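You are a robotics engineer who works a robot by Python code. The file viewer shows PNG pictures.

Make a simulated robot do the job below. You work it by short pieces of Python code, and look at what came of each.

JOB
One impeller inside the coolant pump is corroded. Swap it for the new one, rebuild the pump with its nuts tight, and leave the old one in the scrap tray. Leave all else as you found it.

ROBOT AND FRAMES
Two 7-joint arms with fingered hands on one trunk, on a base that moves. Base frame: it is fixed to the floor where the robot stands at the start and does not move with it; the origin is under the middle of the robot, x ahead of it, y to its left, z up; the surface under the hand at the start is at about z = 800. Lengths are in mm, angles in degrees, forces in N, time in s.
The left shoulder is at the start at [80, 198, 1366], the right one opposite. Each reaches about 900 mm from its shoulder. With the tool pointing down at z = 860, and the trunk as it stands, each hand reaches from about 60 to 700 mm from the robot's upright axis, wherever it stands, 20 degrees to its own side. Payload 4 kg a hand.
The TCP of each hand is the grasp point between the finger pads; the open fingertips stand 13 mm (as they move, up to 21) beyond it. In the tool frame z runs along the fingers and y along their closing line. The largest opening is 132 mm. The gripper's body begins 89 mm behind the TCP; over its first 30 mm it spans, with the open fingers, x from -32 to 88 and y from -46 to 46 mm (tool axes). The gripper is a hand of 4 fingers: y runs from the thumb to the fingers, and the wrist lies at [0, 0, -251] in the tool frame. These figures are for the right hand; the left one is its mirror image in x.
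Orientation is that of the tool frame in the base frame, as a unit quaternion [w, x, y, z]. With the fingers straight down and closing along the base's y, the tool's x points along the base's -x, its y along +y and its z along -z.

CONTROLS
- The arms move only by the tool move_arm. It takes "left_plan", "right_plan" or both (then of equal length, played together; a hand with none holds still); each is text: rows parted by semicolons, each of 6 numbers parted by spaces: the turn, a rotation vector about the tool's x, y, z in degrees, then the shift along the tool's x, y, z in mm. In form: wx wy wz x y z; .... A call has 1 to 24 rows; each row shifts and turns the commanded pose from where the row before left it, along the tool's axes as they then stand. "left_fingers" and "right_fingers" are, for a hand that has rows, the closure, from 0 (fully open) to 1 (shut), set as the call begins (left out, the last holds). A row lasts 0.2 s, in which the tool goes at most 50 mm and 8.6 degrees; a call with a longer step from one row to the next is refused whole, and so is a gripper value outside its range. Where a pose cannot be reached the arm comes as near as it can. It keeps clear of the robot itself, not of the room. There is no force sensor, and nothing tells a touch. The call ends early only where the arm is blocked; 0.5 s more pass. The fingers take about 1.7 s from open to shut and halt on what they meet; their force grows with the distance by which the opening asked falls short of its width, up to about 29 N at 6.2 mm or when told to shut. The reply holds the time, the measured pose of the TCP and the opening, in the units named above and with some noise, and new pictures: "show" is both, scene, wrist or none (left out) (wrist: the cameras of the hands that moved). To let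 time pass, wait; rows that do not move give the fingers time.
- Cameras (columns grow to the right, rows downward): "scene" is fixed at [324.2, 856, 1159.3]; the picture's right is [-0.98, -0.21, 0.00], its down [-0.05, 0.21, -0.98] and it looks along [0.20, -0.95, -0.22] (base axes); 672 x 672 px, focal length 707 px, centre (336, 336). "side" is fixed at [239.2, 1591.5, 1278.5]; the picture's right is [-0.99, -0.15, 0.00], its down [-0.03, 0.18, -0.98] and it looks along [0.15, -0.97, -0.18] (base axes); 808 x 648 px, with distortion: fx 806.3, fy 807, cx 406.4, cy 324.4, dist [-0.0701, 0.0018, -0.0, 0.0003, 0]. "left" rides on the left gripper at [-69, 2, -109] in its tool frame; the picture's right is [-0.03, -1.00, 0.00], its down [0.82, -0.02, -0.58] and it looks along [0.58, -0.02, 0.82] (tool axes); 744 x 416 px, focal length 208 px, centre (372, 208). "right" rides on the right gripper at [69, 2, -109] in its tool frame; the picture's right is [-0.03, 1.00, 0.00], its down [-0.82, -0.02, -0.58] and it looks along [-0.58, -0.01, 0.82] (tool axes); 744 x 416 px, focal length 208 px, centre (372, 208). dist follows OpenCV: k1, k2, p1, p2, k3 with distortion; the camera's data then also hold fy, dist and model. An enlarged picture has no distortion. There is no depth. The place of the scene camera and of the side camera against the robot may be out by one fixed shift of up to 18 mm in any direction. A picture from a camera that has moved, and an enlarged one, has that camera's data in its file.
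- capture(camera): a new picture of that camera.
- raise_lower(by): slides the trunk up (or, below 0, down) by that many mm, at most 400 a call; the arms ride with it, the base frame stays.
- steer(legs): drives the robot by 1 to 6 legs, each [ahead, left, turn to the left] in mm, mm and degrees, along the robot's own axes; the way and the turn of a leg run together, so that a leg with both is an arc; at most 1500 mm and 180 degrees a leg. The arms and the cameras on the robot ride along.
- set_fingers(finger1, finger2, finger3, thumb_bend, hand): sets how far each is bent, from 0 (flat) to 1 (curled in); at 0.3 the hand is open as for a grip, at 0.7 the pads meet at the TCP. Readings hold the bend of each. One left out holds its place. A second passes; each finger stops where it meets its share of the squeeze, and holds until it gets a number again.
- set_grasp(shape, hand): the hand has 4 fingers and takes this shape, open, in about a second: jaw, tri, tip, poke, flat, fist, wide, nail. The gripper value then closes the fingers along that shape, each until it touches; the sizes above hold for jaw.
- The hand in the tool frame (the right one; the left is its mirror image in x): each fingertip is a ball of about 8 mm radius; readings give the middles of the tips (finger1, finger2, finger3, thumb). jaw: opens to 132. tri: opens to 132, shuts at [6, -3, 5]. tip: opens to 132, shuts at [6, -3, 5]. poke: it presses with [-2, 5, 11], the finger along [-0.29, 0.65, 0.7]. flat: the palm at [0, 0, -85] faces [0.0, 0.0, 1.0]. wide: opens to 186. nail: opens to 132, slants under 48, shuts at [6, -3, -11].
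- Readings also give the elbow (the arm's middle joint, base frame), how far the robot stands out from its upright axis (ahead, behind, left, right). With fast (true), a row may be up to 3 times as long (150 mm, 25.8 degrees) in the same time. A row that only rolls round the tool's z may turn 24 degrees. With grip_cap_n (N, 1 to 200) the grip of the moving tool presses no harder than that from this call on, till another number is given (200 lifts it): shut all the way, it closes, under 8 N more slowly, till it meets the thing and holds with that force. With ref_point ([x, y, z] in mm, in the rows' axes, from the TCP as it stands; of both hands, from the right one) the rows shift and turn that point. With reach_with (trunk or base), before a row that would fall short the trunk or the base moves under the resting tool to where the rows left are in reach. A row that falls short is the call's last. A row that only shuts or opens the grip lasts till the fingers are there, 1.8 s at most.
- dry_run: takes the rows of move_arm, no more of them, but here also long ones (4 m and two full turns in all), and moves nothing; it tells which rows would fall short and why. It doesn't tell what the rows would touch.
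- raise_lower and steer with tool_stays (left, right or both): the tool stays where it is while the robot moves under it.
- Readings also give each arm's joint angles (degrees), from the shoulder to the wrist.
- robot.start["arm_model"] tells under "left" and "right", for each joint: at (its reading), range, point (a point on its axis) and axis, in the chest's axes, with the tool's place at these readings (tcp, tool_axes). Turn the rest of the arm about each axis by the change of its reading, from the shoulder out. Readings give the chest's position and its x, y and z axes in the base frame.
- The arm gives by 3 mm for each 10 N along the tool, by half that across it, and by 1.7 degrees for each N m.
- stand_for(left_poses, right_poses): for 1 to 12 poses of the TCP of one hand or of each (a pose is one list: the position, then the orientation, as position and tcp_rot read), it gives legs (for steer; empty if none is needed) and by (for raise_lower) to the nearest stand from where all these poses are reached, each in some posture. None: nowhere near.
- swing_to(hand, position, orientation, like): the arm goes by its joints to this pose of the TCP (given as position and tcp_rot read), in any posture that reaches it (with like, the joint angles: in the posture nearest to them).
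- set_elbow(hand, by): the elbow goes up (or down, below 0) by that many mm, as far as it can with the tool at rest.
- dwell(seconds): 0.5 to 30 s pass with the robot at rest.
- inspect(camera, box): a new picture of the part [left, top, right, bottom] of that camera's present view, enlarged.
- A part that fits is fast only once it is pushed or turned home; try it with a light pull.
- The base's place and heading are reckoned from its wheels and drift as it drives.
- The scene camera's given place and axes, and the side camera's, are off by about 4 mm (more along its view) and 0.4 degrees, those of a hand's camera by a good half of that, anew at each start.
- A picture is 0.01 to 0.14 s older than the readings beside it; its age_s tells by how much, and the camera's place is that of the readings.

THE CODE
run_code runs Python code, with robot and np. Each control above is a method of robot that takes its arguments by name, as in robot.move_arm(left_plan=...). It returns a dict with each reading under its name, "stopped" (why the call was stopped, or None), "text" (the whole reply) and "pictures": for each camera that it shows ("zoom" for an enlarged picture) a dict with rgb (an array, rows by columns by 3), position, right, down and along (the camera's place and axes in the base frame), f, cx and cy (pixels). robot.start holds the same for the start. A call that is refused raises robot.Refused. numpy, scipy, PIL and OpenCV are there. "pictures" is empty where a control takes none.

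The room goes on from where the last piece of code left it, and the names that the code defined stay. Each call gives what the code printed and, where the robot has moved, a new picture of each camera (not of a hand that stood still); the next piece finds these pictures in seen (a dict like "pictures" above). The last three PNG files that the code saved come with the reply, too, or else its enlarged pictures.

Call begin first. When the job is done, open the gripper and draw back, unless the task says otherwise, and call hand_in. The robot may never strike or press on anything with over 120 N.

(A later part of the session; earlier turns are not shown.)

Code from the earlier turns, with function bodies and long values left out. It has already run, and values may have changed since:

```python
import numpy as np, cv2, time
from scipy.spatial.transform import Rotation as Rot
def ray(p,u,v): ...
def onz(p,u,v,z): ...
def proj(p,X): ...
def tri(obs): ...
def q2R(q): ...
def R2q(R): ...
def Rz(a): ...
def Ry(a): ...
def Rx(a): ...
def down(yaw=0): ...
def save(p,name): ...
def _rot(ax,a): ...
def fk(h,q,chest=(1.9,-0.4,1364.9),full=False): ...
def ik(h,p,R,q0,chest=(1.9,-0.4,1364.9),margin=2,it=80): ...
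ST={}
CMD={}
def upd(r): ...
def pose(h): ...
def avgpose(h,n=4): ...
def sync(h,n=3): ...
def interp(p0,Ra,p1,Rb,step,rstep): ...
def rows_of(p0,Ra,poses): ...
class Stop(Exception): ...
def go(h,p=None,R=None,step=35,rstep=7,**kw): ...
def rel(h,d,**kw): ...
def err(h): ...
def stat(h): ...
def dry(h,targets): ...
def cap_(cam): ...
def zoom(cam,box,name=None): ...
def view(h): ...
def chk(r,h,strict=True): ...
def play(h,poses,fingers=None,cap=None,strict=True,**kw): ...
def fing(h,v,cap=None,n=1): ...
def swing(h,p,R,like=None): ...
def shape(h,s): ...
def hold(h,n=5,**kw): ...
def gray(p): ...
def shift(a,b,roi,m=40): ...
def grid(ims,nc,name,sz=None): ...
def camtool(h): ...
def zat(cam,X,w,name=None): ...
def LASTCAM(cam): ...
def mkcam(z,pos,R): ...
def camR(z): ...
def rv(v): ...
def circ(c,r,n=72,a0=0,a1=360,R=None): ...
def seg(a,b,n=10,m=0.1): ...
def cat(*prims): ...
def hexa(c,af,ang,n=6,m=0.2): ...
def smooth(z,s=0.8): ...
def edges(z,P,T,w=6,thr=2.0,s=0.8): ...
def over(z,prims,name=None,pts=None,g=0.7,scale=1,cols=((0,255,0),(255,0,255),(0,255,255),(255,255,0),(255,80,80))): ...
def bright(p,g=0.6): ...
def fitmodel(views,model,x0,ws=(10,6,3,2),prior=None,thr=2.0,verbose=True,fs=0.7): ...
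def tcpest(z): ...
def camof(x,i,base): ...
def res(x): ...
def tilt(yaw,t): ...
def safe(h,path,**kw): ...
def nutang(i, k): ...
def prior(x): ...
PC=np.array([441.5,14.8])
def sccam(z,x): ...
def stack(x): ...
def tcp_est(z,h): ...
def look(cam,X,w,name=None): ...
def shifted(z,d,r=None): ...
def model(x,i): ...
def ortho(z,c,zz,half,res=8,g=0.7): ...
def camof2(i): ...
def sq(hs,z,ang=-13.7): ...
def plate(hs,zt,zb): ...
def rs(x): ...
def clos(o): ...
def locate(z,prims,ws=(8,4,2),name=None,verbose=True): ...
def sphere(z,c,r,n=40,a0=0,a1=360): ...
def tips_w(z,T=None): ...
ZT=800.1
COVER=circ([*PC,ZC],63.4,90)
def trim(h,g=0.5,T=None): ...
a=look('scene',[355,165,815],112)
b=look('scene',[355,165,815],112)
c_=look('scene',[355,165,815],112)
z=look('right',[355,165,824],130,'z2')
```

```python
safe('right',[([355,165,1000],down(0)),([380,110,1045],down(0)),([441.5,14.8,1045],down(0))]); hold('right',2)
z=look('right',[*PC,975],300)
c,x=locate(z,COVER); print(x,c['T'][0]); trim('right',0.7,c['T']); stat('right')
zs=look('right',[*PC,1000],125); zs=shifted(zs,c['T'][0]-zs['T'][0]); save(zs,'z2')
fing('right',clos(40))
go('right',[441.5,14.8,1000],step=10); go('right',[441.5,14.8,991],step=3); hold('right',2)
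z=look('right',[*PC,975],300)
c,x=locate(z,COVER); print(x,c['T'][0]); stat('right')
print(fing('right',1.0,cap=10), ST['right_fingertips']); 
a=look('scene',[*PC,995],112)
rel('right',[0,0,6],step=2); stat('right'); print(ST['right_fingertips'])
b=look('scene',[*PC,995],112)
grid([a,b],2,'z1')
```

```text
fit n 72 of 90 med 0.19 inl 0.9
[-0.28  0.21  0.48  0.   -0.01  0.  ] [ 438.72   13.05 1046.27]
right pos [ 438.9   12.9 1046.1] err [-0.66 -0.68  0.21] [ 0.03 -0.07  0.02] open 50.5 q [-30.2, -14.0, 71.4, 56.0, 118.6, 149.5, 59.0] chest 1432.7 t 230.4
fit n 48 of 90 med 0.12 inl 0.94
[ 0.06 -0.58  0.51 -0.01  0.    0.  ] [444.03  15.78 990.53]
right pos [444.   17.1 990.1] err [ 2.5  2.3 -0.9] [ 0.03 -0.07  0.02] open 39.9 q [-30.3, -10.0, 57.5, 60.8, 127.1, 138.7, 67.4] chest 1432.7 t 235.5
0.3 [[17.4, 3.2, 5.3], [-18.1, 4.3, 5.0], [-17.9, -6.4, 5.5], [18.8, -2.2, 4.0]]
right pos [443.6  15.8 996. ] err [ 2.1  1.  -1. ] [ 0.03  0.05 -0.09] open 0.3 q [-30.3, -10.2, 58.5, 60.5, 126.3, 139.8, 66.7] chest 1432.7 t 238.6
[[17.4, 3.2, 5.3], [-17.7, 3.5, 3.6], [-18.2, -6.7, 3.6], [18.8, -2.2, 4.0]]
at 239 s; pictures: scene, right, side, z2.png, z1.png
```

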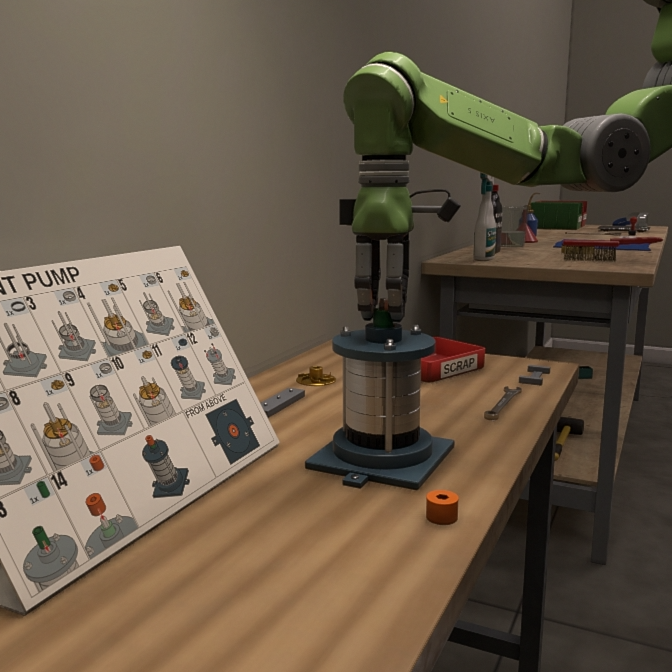

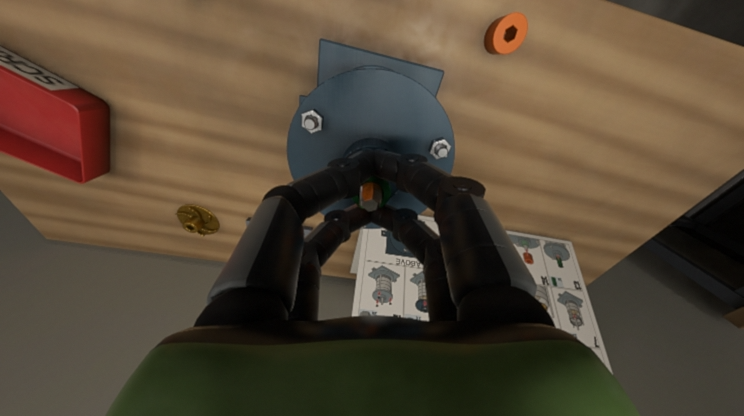

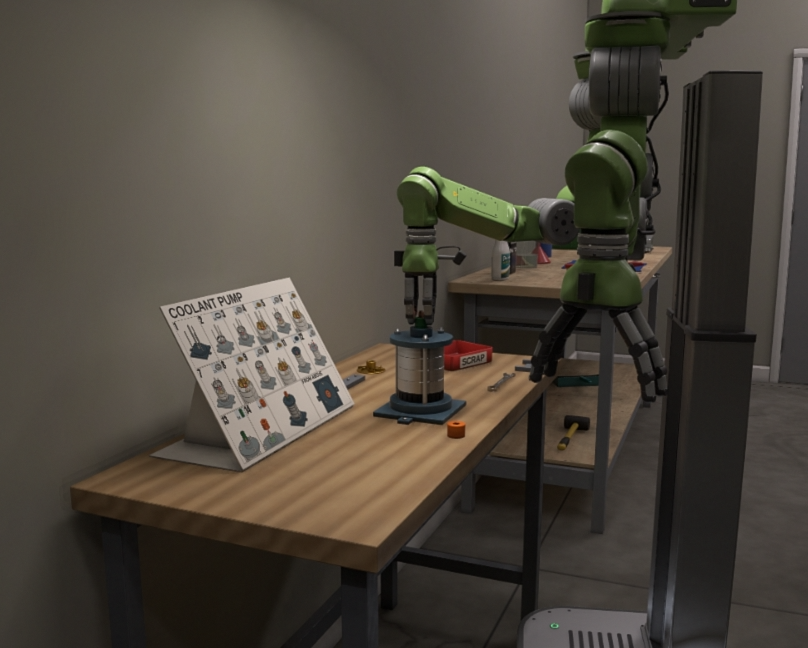

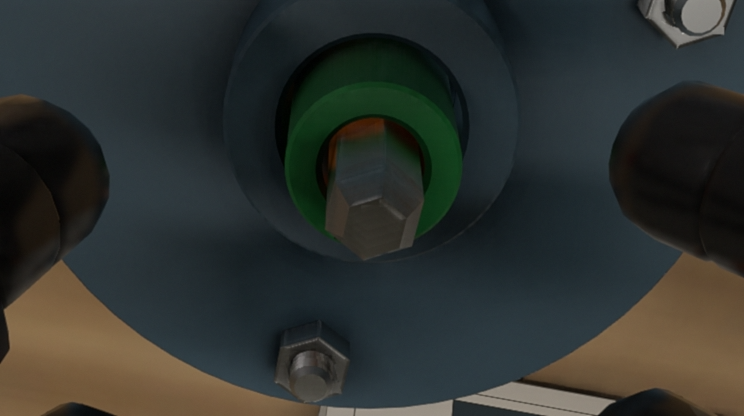

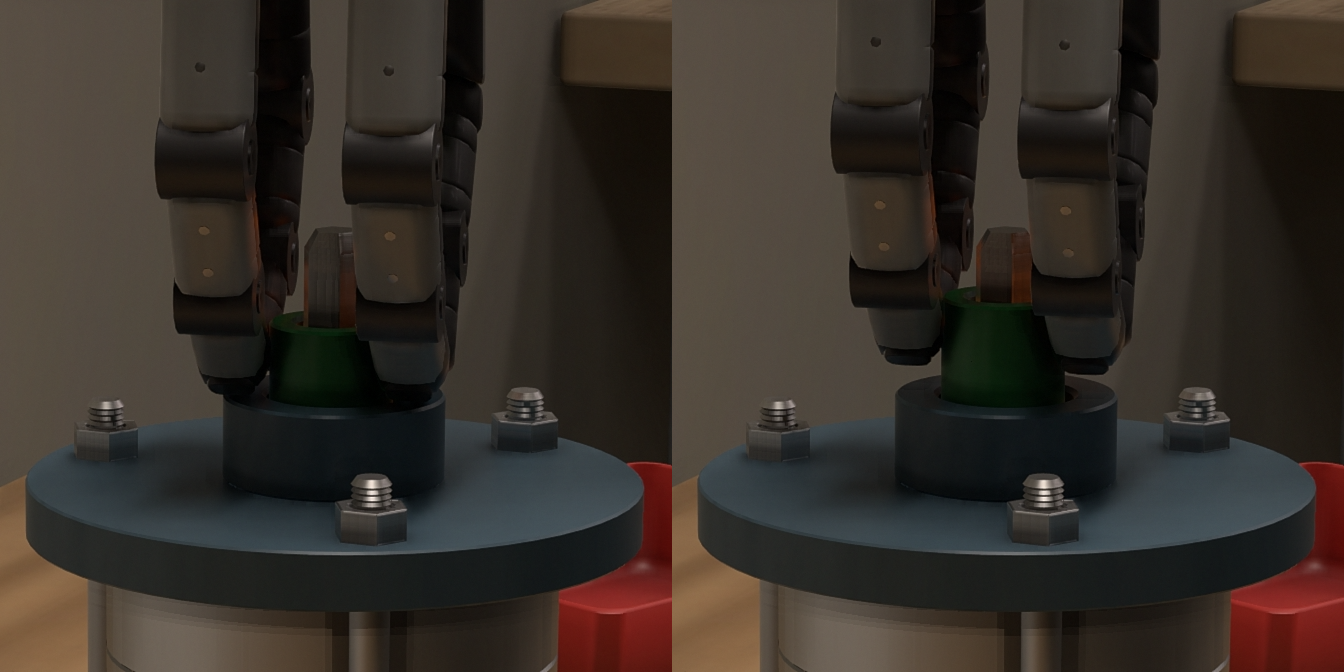

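```python
rel('right',[0,0,-4],step=2)
fing('right',clos(42))
rel('right',[0,0,35],step=8)
def servo(h,target,R,prims,X=None,w=300,tol=0.5,n=4,zt=0.8,verbose=True,name=None):
    target=np.array(target,float); X=[*PC,975] if X is None else X
    for i in range(n+1):
        z=look(h,X,w); c,x=locate(z,prims,verbose=False,name=name)
        e=c['T'][0]-target; er=np.degrees(Rot.from_matrix(c['T'][1]@R.T).as_rotvec())
        if verbose: print('  servo',i,'e',e,'rot',er,'fit',x[:3])
        if (np.linalg.norm(e[:2])<tol and abs(e[2])<zt) or i==n: break
        go(h,CMD[h][0]-0.85*e,step=2)
    return c
def pinch_tcp(X,R,side=1,zc=5): return np.array(X,float)-R@np.array([18*side,0,zc])
R=down(0); T=pinch_tcp([*PC,985.5],R); print(T)
go('right',T+[0,0,35],R,step=8); go('right',T+[0,0,3],step=8)
c=servo('right',T,R,COVER,name='z2')
print(fing('right',clos(21),cap=12), ST['right_fingertips']); 
a=look('scene',[*PC,995],112)
rel('right',[0,0,6],step=2); stat('right'); print(ST['right_fingertips'])
b=look('scene',[*PC,995],112)
grid([a,b],2,'z1')
```

```text
[459.5  14.8 990.5]
  servo 0 e [2.36 0.26 1.83] rot [-0.03  0.05 -0.18] fit [-0.18 -0.15  0.76]
  servo 1 e [0.63 0.59 0.54] rot [-0.01  0.03 -0.09] fit [-0.08 -1.45  0.21]
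  servo 2 e [-0.03 -0.67 -0.28] rot [-0.04  0.02 -0.14] fit [ 0.25 -0.24  0.38]
  servo 3 e [ 0.1  -0.01  0.24] rot [-0.01  0.03 -0.14] fit [ 0.39 -0.77  0.51]
19.1 [[18.3, 18.0, 5.0], [-18.2, 7.1, 0.4], [-18.7, -7.1, 1.4], [19.4, -18.2, 6.1]]
right pos [458.9  15.6 997.5] err [ 1.92  0.95 -0.23] [ 0.    0.   -0.11] open 18.4 q [-29.2, -6.3, 56.0, 59.7, 125.5, 140.9, 64.8] chest 1430.3 t 249.2
[[18.3, 18.0, 5.0], [-17.6, 9.1, 1.9], [-18.0, -9.3, 3.8], [19.4, -18.2, 6.1]]
at 249 s; pictures: scene, right, side, z2.png, z1.png
```

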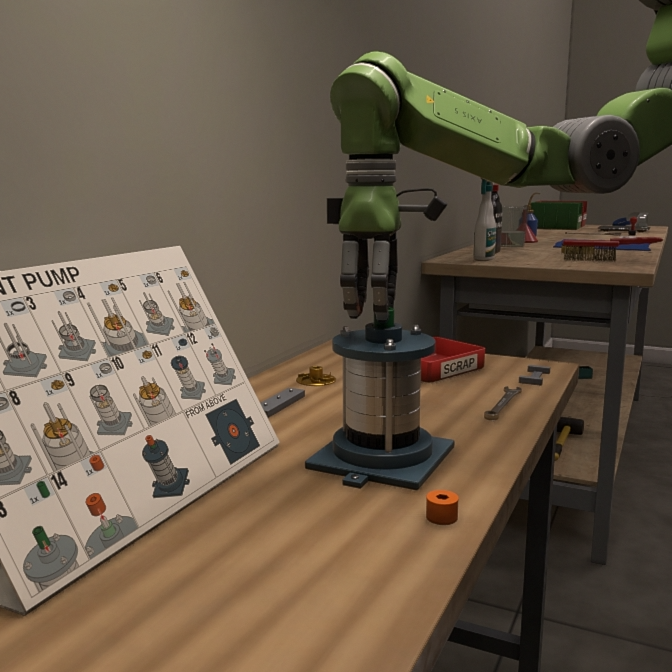

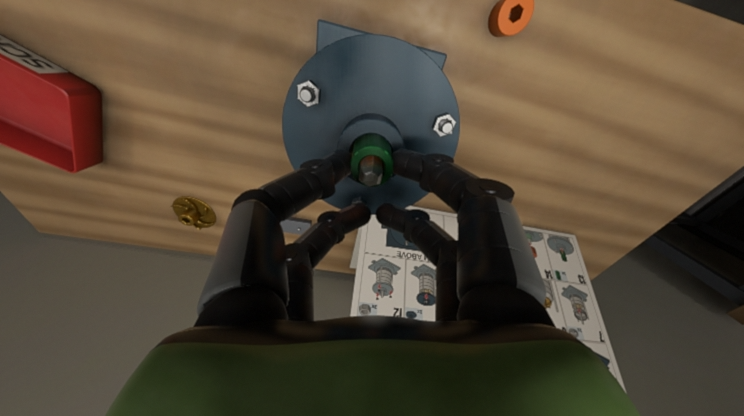

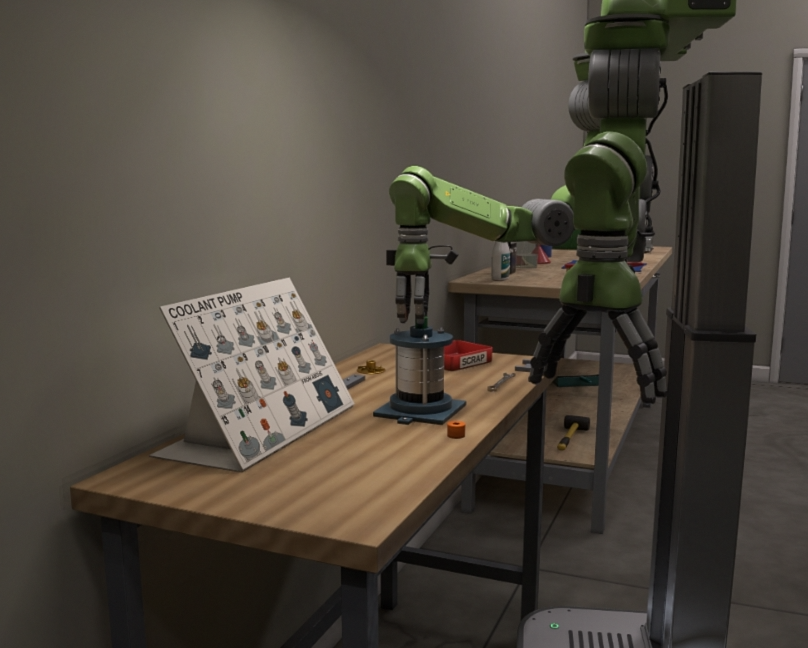

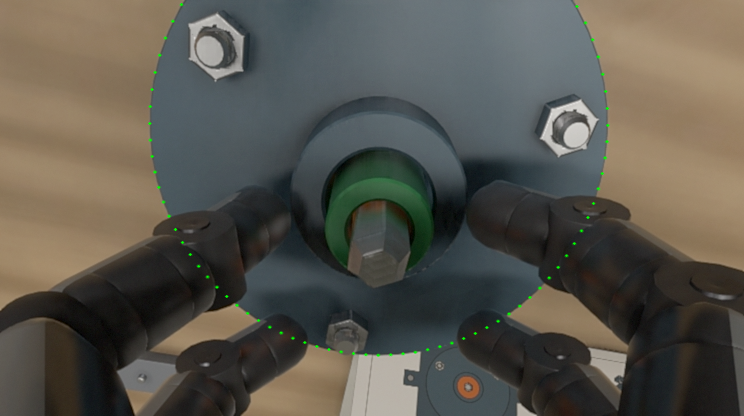

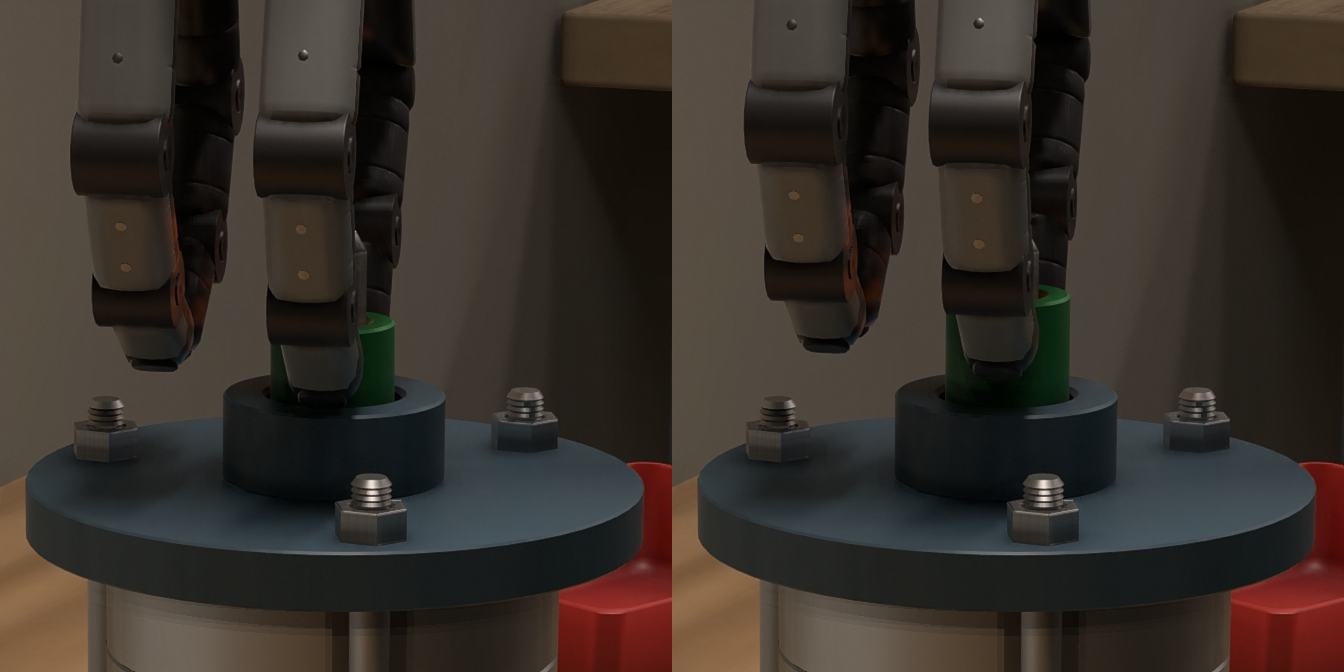

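```python
CMD['right']=(CMD['right'][0]+[2.0,0.7,0],CMD['right'][1])
rel('right',[0,0,58],step=3); rel('right',[0,0,14],step=5); stat('right'); print(ST['right_fingertips'])
a=look('scene',[*PC,1020],130)
SLV=np.array([335,-115.])
T=pinch_tcp([*SLV,800.1+35.5],R)
safe('right',[([400,-110,1060],R),(T+[0,0,100],R),(T+[0,0,14],R)],step=20); hold('right',2); stat('right'); print(ST['right_fingertips'])
b=look('scene',[*SLV,825],112)
grid([a,b],2,'z1')
```

```text
right pos [ 459.1   15.  1070. ] err [ 0.12 -0.35  0.27] [-0.11  0.11  0.23] open 19.9 q [-29.2, -9.8, 75.5, 48.3, 117.4, 151.0, 56.2] chest 1433.0 t 255.4
[[18.4, 19.7, 5.8], [-18.3, 17.7, 4.8], [-18.2, -17.6, 4.8], [18.1, -18.6, 6.6]]
right pos [ 354.1 -116.3  852.9] err [ 1.1 -1.3 -1.7] [-0.11 -0.    0.23] open 19.9 q [-16.4, -32.7, 44.9, 79.1, 143.8, 111.4, 69.9] chest 1431.2 t 261.9
[[18.4, 19.7, 5.8], [-18.3, 17.7, 4.8], [-18.2, -17.6, 4.8], [18.1, -18.6, 6.6]]
at 262 s; pictures: scene, right, side, z1.png
```

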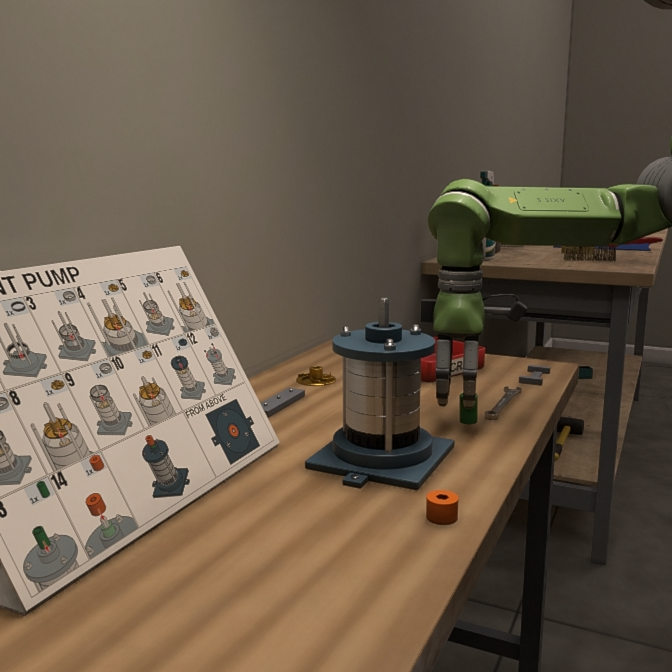

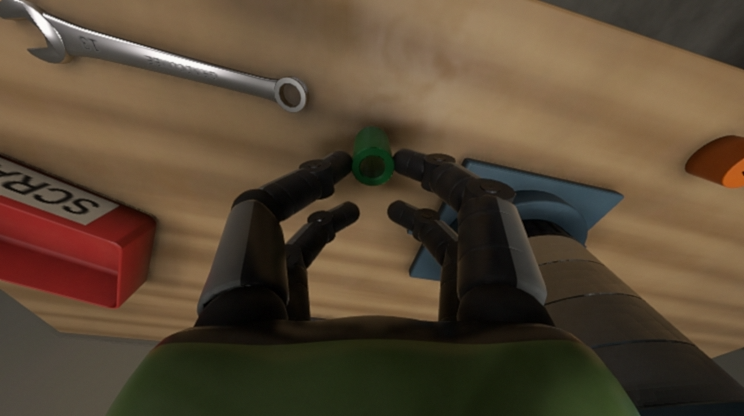

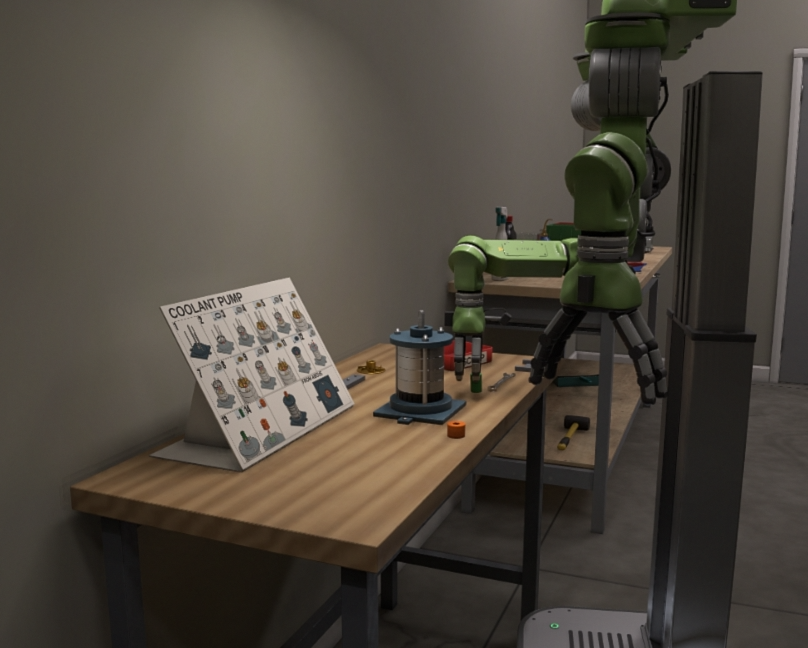

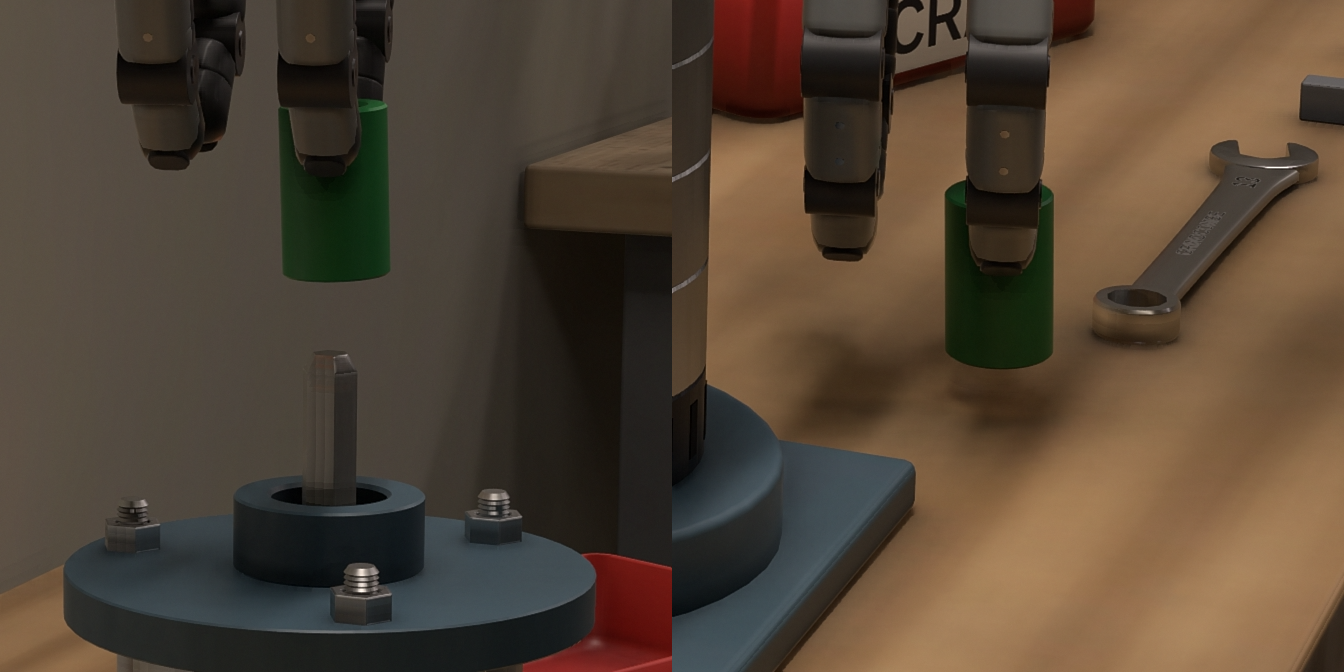

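```python
def zfront(s,c,r,u,v):
    """height of the front edge of an upright cylinder (axis c, radius r) seen at pixel u,v"""
    o,d=ray(s,u,v); oc=o[:2]-np.array(c[:2]); A=d[:2]@d[:2]; B=2*oc@d[:2]; C=oc@oc-r*r
    t=(-B-np.sqrt(max(B*B-4*A*C,0)))/(2*A); return o+d*t
za=zfront(a,PC,12.6,336,281); zb=zfront(b,[336,-116],12.6,328,368); print(za,zb, 1070-za[2], 853.5-zb[2])
print(zfront(a,PC,12.6,345,109), zfront(a,PC,4.5,331,353))
gap=zb[2]-ZT; print(gap)
rel('right',[0,0,-(gap-3)],step=3); b1=look('scene',[*SLV,815],112); stat('right')
rel('right',[0,0,-3],step=1); b2=look('scene',[*SLV,815],112); stat('right')
grid([over(b1,[circ([336,-116,ZT],12.6,30)]),b2],2,'z1')
```

```text
[ 438.61   27.07 1028.24] [ 335.37 -103.42  810.72] 41.757386840755544 42.78381901093235
[ 436.94   26.55 1068.31] [ 440.76   19.24 1009.83]
10.61618098906763
right pos [ 353.9 -115.1  845.8] err [ 0.9  -0.1  -1.18] [-0.11  0.11  0.23] open 19.9 q [-16.7, -32.1, 43.8, 78.6, 144.5, 109.9, 70.9] chest 1431.2 t 262.8
right pos [ 354.3 -113.7  843.3] err [ 1.3   1.3  -0.68] [-0.11  0.11  0.23] open 19.9 q [-16.6, -31.8, 43.5, 78.3, 144.8, 109.4, 71.1] chest 1431.2 t 263.6
at 264 s; pictures: scene, right, side, z1.png
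```

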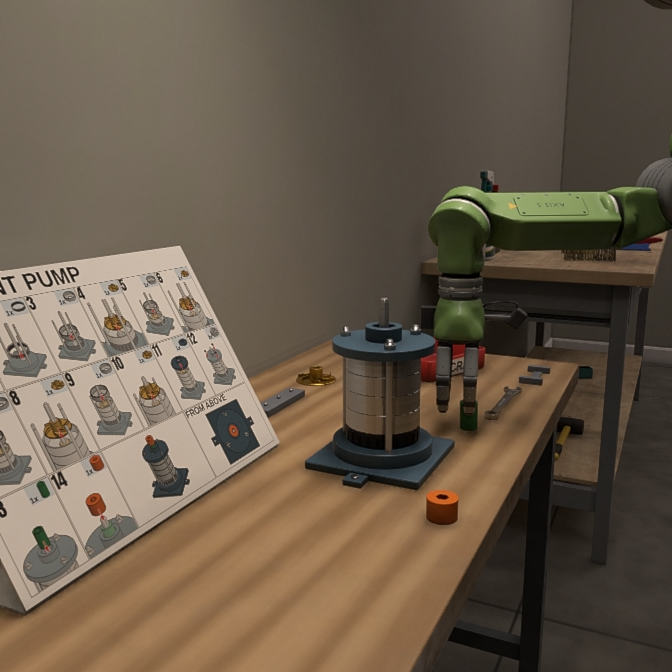

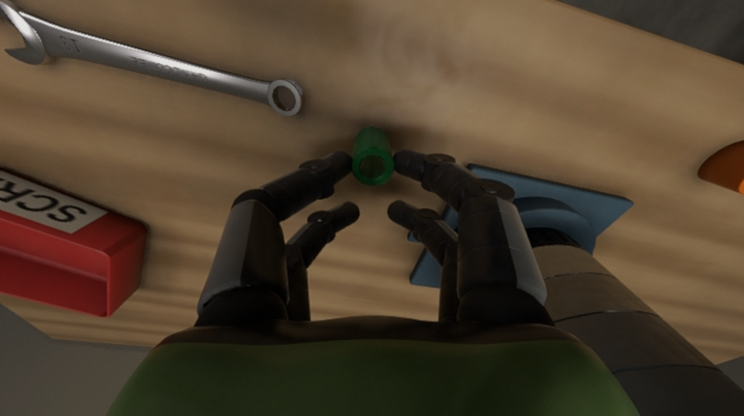

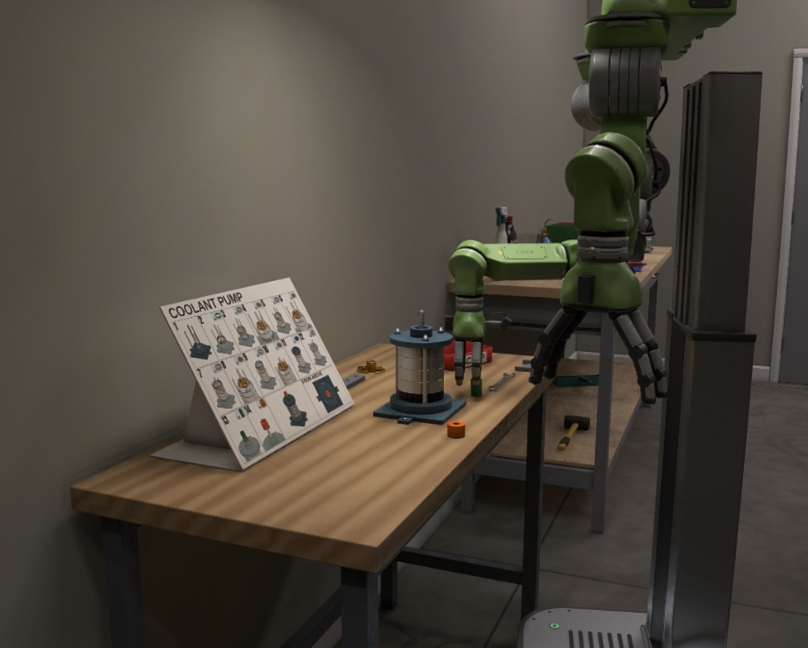

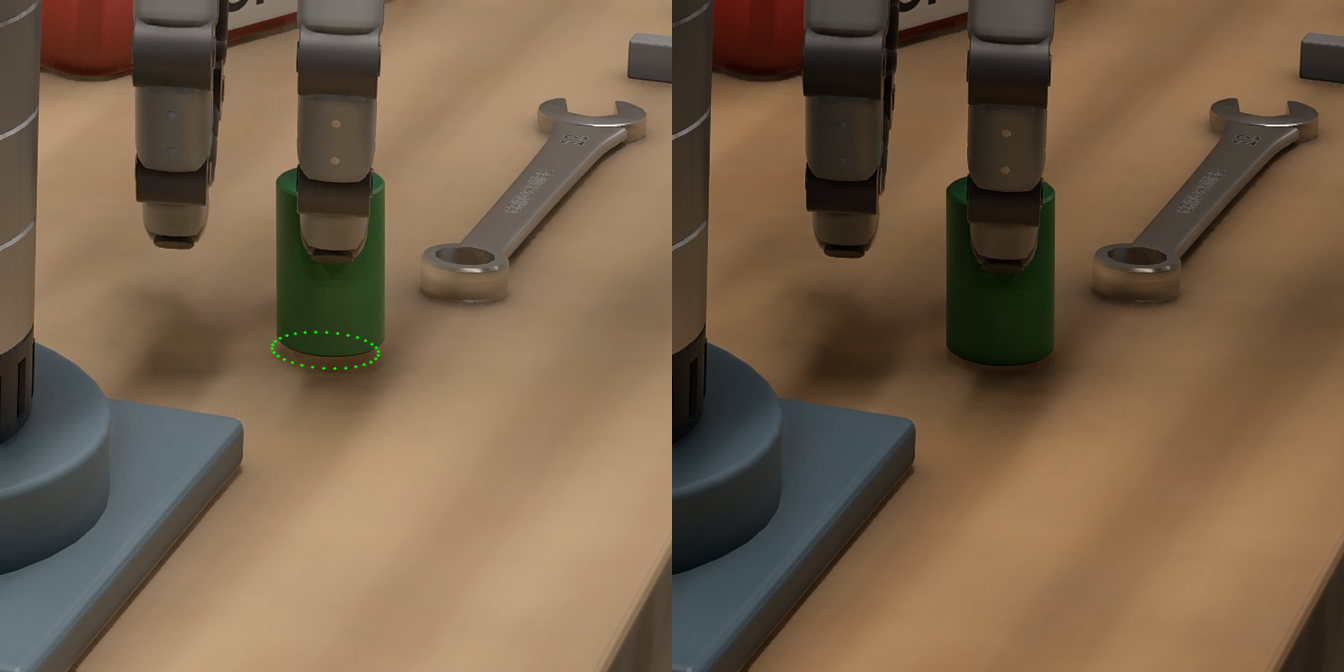

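```python
rel('right',[0,0,-1.3],step=1); fing('right',clos(45)); rel('right',[0,0,50],step=10)
WJ=np.array([268.3,-315.2]); WR=np.array([303.7,-169.4]); wd=(WJ-WR)/np.linalg.norm(WJ-WR); wyaw=np.degrees(np.arctan2(wd[1],wd[0])); print(wyaw)
WT=WR+42*wd; Rw=down(wyaw)
safe('right',[([350,-190,880],down(-40)),([330,-200,860],Rw)],rstep=8.4)
shape('right','nail'); fing('right',clos(24))
safe('right',[([*WT,830],Rw)],step=15); rel('right',[0,0,-10],step=3); hold('right',2); stat('right'); print(ST['right_fingertips'])
z=look('right',[*WT,803],330)
def wrench_model(J,yaw,z=0):
    Rr=Rz(yaw); J=np.array(J,float)
    pr=[circ(J+Rr@[-150,0,2],10.4,24)]
    for s in(1,-1): pr.append(seg(J+Rr@[-135,5.75*s,0],J+Rr@[-50,5.75*s,0],20,0))
    return cat(*pr)
over(z,[wrench_model([*WJ,805.7],wyaw)]+[sphere(z,t,8) for t in tips_w(z)],'z1',scale=2)
s=look('scene',[*WT,812],112,'z2')
```

```text
-103.64723833314403
right pos [ 295.5 -211.4  818.6] err [ 1.71 -1.19 -1.4 ] [-0.09 -0.07  0.  ] open 23.9 q [3.6, -36.7, 28.7, 94.5, 147.0, 104.7, 157.0] chest 1431.2 t 277.3
[[17.6, 19.7, -11.0], [-18.5, 20.1, -10.8], [-17.8, -19.7, -11.0], [17.6, -20.7, -11.1]]
at 277 s; pictures: scene, right, side, z1.png, z2.png
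```

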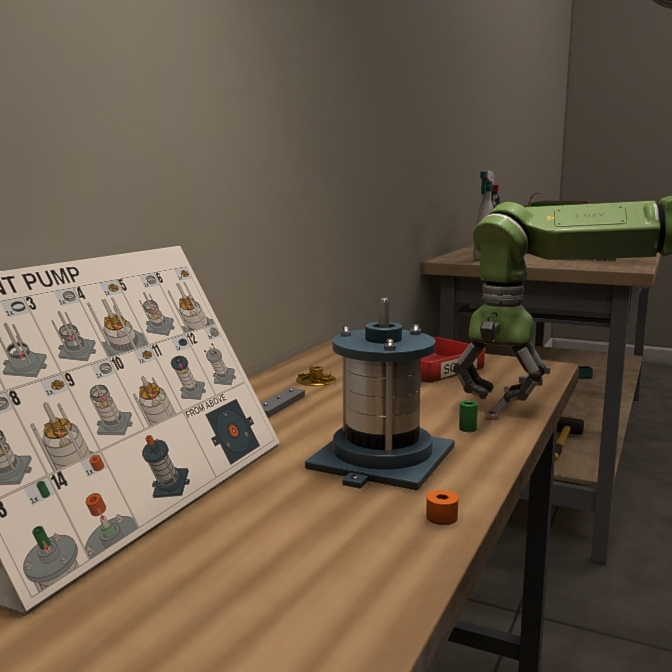

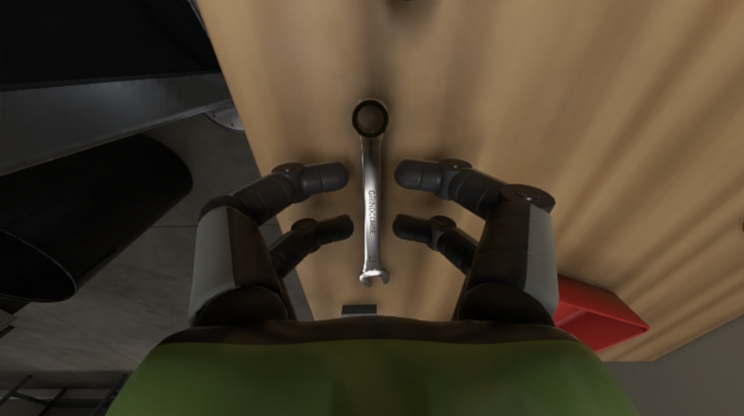

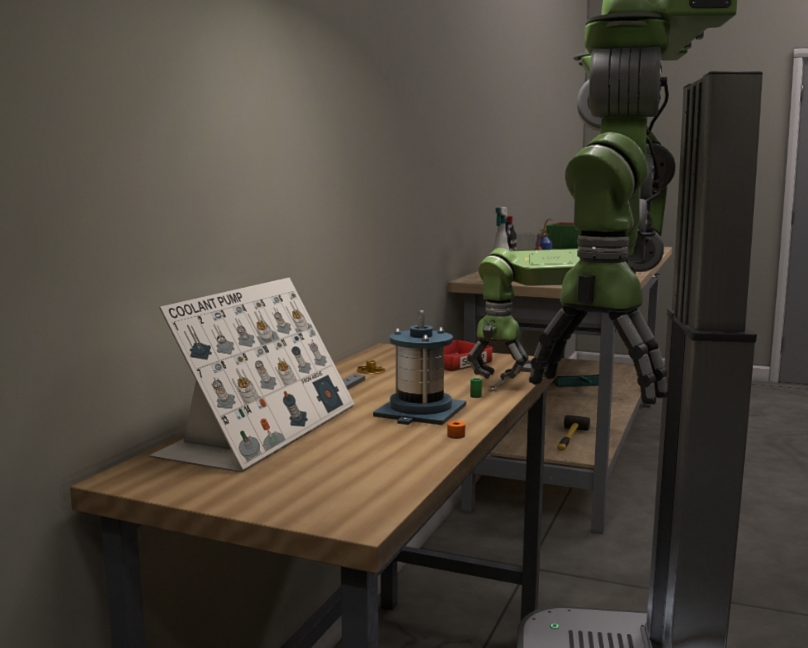

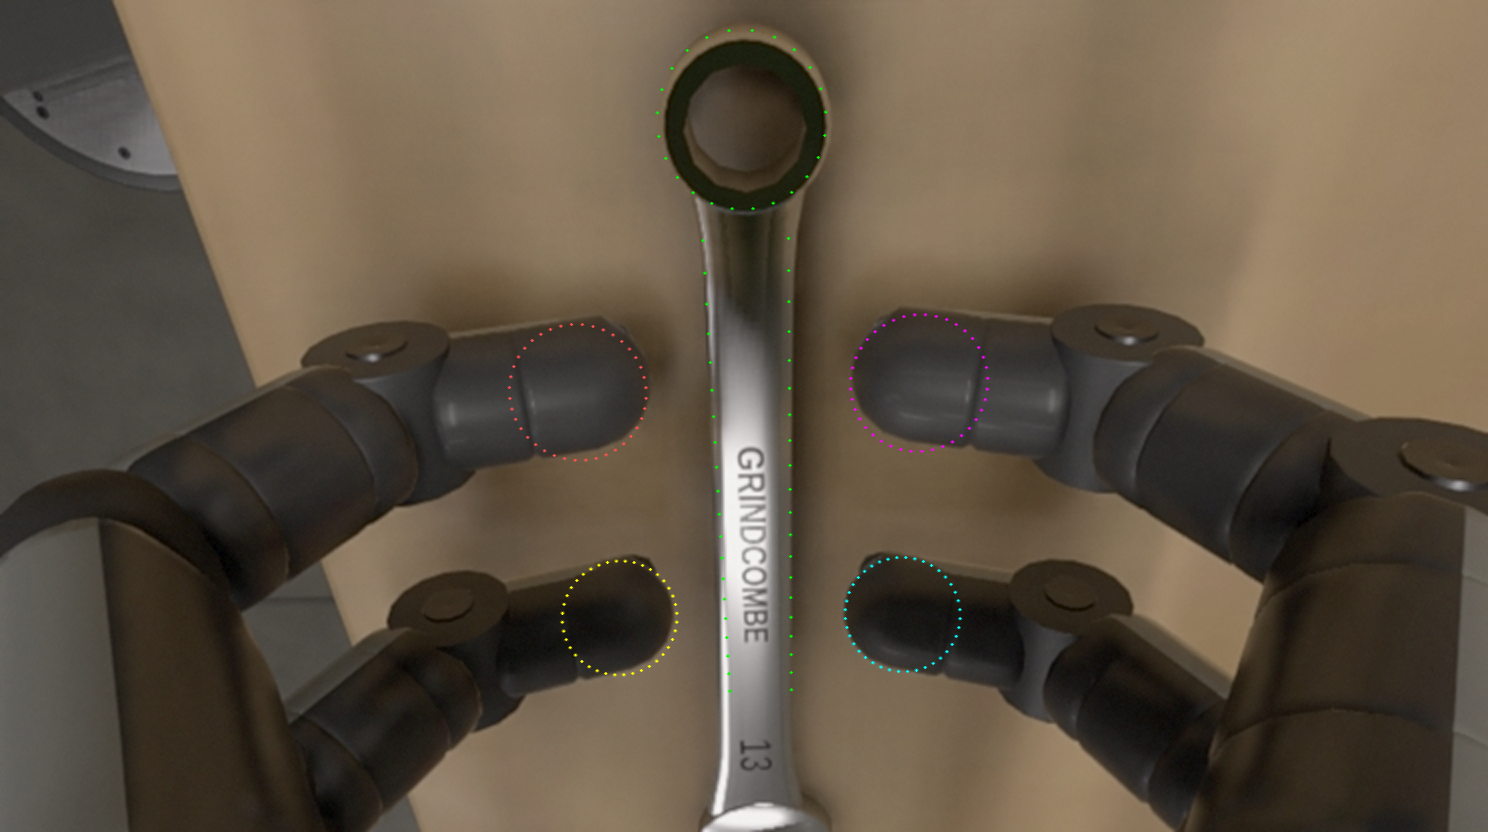

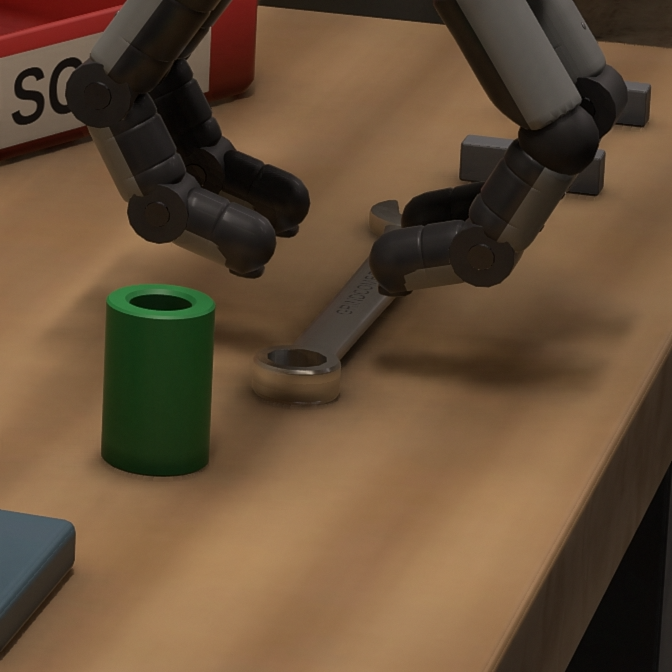

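```python
tw=tips_w(z); print(tw, z['T'][0])
for k,uv in ((0,(246,277)),(3,(396,296))):
    o,d=ray(s,*uv); t=(tw[k][1]+3-o[1])/d[1]; print(o+d*t)
go('right',[*(WT+[-0.8,0.5]),806],step=3); stat('right')
ims=[look('scene',[*WT,812],112)]
for zz in (802,800,798.5):
    go('right',[*(WT+[-0.8,0.5]),zz],step=1); stat('right'); print(ST['right_fingertips'])
    ims.append(look('scene',[*WT,812],112))
for i in ims[1:]: print(shift(ims[0],i,(120,240,270,340),m=50)/4.0)
grid([i['rgb'][200:460,90:530] for i in ims],2,'z1',(880,520))
```

```text
[[ 317.6  -198.17  830.35]
 [ 309.48 -233.35  830.18]
 [ 270.96 -223.3   830.37]
 [ 278.33 -188.66  830.44]] [ 294.31 -210.65  819.36]
[ 316.52 -195.17  820.25]
[ 279.38 -185.66  820.48]
right pos [ 292.9 -208.1  806.2] err [-0.09  1.61  0.2 ] [-0.07  0.09  0.  ] open 23.9 q [3.1, -35.4, 26.9, 92.8, 148.4, 101.7, 158.9] chest 1431.2 t 278.6
right pos [ 293.5 -208.9  801.7] err [ 0.51  0.81 -0.3 ] [-0.09 -0.07  0.  ] open 23.9 q [3.2, -35.0, 26.5, 92.3, 148.7, 101.0, 159.1] chest 1431.2 t 279.7
[[17.6, 19.7, -11.0], [-18.5, 20.1, -10.8], [-17.8, -19.7, -11.0], [17.6, -20.7, -11.1]]
right pos [ 294.4 -208.9  800.7] err [1.41 0.81 0.7 ] [-0.09 -0.07  0.  ] open 23.9 q [3.4, -34.7, 26.2, 91.9, 148.9, 100.5, 159.2] chest 1431.2 t 280.3
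[[17.6, 19.7, -11.0], [-18.5, 20.1, -10.8], [-17.8, -19.7, -11.0], [17.6, -20.7, -11.1]]
right pos [ 293.7 -209.   798.1] err [ 0.71  0.71 -0.4 ] [-0.09 -0.07  0.  ] open 23.9 q [3.3, -34.5, 26.0, 91.7, 149.1, 100.2, 159.4] chest 1431.2 t 280.9
[[17.6, 19.7, -11.0], [-18.5, 20.1, -10.8], [-17.8, -19.7, -11.0], [17.6, -20.7, -11.1]]
[-0.52  0.02]
[-0.31  0.03]
[-0.19  0.02]
at 281 s; pictures: scene, right, side, z1.png
```

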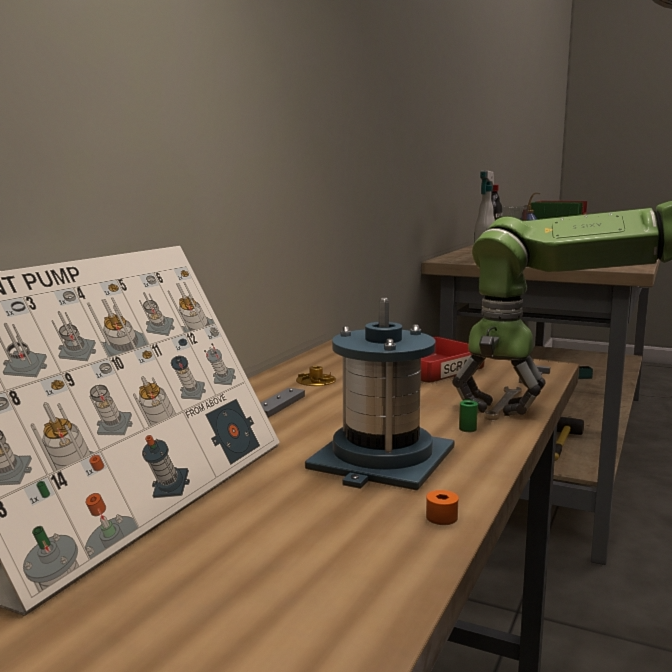

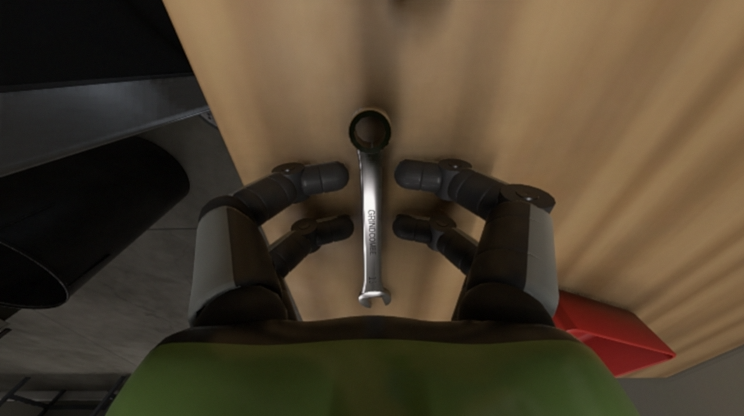

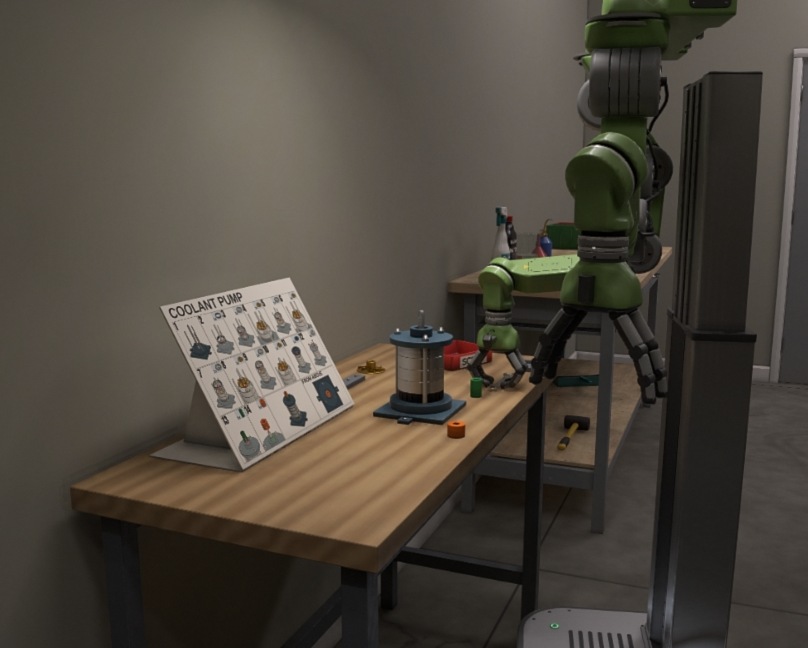

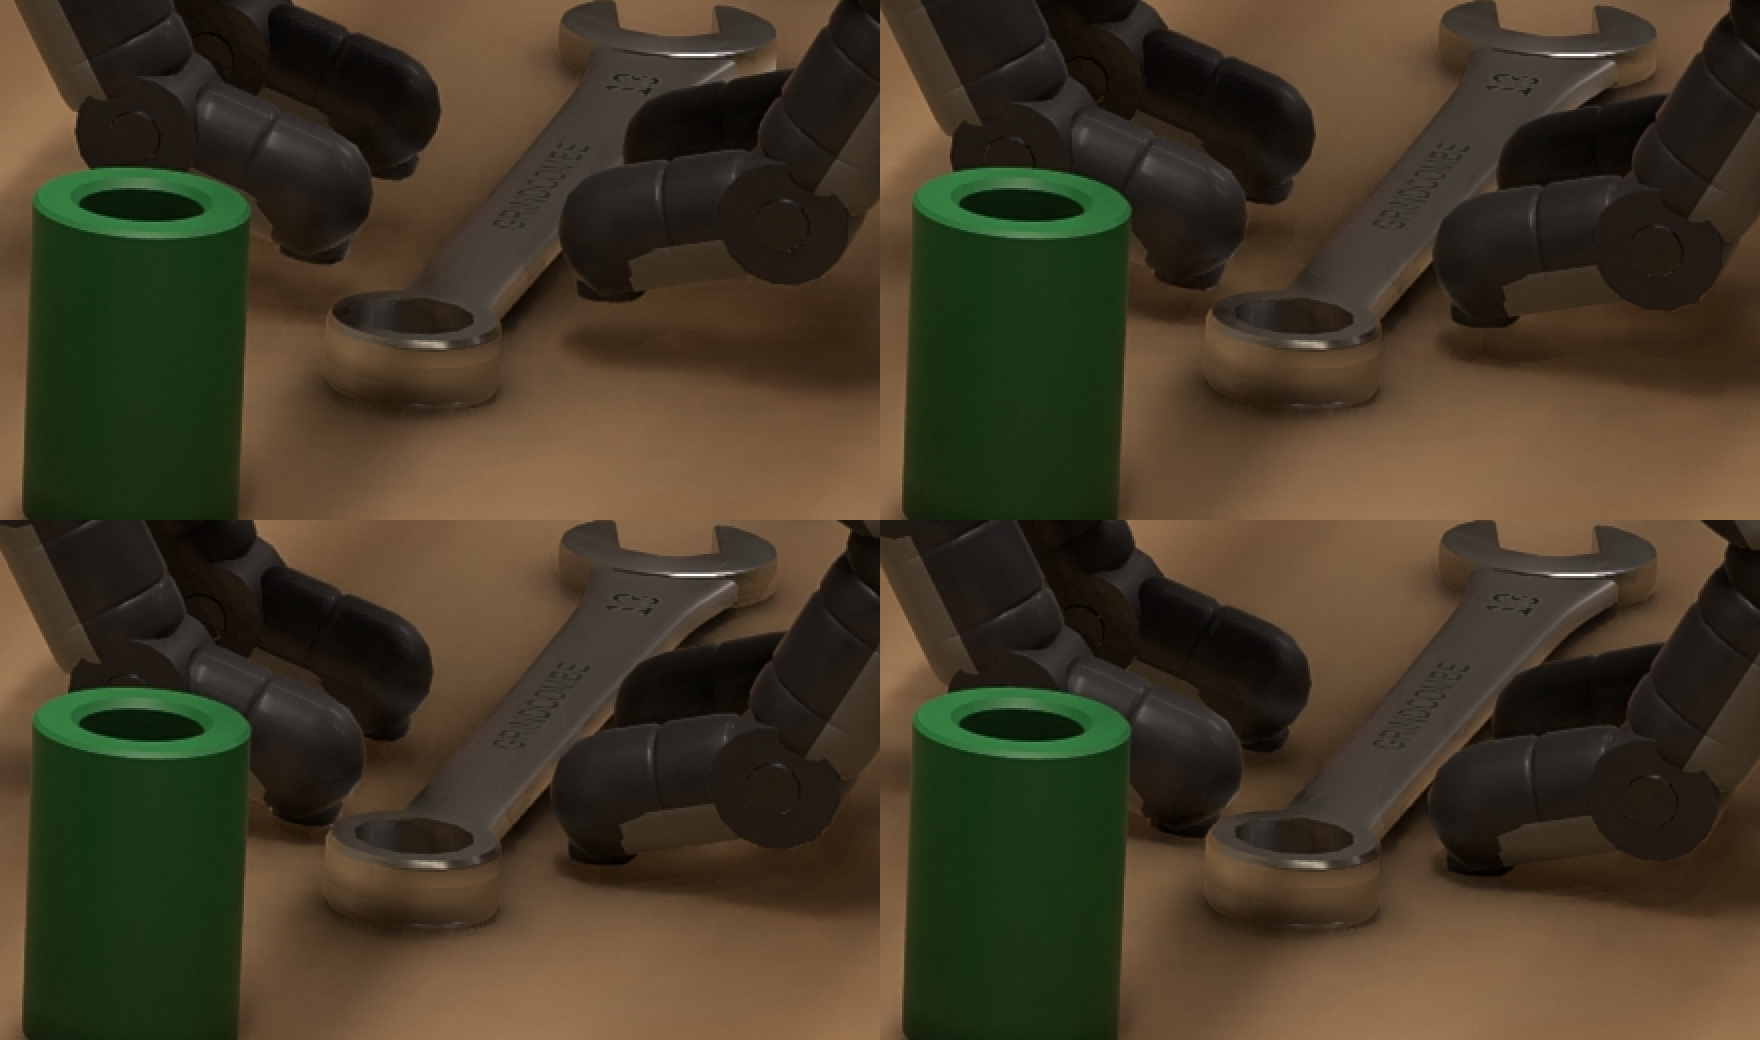

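```python
rel('right',[0,0,-0.8],step=1)
print(fing('right',1.0,cap=5),ST['right_fingertips']); stat('right')
ims=[look('scene',[*WT,812],112)]
print(fing('right',1.0,cap=200,n=3),ST['right_fingertips']); stat('right')
ims.append(look('scene',[*WT,812],112))
rel('right',[0,0,6],step=3); print(ST['right_opening'],ST['right_fingertips']); stat('right')
ims.append(look('scene',[*WT,812],112))
upd(robot.dwell(seconds=2)); print(ST['right_opening'],ST['right_fingertips'])
ims.append(look('scene',[*WT,812],112))
grid([bright(i['rgb'][170:430,90:530],0.7) for i in ims],2,'z1',(880,520))
```

```text
10.0 [[18.1, 10.8, -12.3], [-17.9, 12.2, -11.6], [-18.4, -12.5, -11.3], [17.0, -13.5, -12.5]]
right pos [ 293.5 -208.4  797.2] err [ 0.51  1.31 -0.5 ] [-0.09 -0.07  0.  ] open 10.0 q [3.0, -34.5, 26.0, 91.7, 149.2, 100.0, 159.8] chest 1431.2 t 283.3
9.2 [[18.1, 10.8, -12.3], [-18.1, 12.1, -10.5], [-18.4, -12.5, -11.3], [17.0, -13.5, -12.5]]
right pos [ 293.5 -208.4  797.3] err [ 0.51  1.31 -0.4 ] [ 0. -0.  0.] open 9.2 q [3.1, -34.5, 26.0, 91.7, 149.2, 100.0, 159.7] chest 1431.2 t 284.1
8.7 [[18.2, 9.1, -10.5], [-18.1, 12.1, -10.5], [-18.4, -12.5, -11.3], [17.8, -12.3, -11.5]]
right pos [ 294.5 -209.   803.3] err [ 1.51  0.71 -0.4 ] [ 0. -0.  0.] open 8.7 q [3.1, -35.0, 26.5, 92.4, 148.7, 101.1, 159.2] chest 1431.1 t 285.0
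7.2 [[17.6, 9.0, -12.3], [-17.7, 10.0, -12.7], [-17.9, -11.5, -9.9], [17.8, -12.3, -11.5]]
at 287 s; pictures: scene, right, side, z1.png
```

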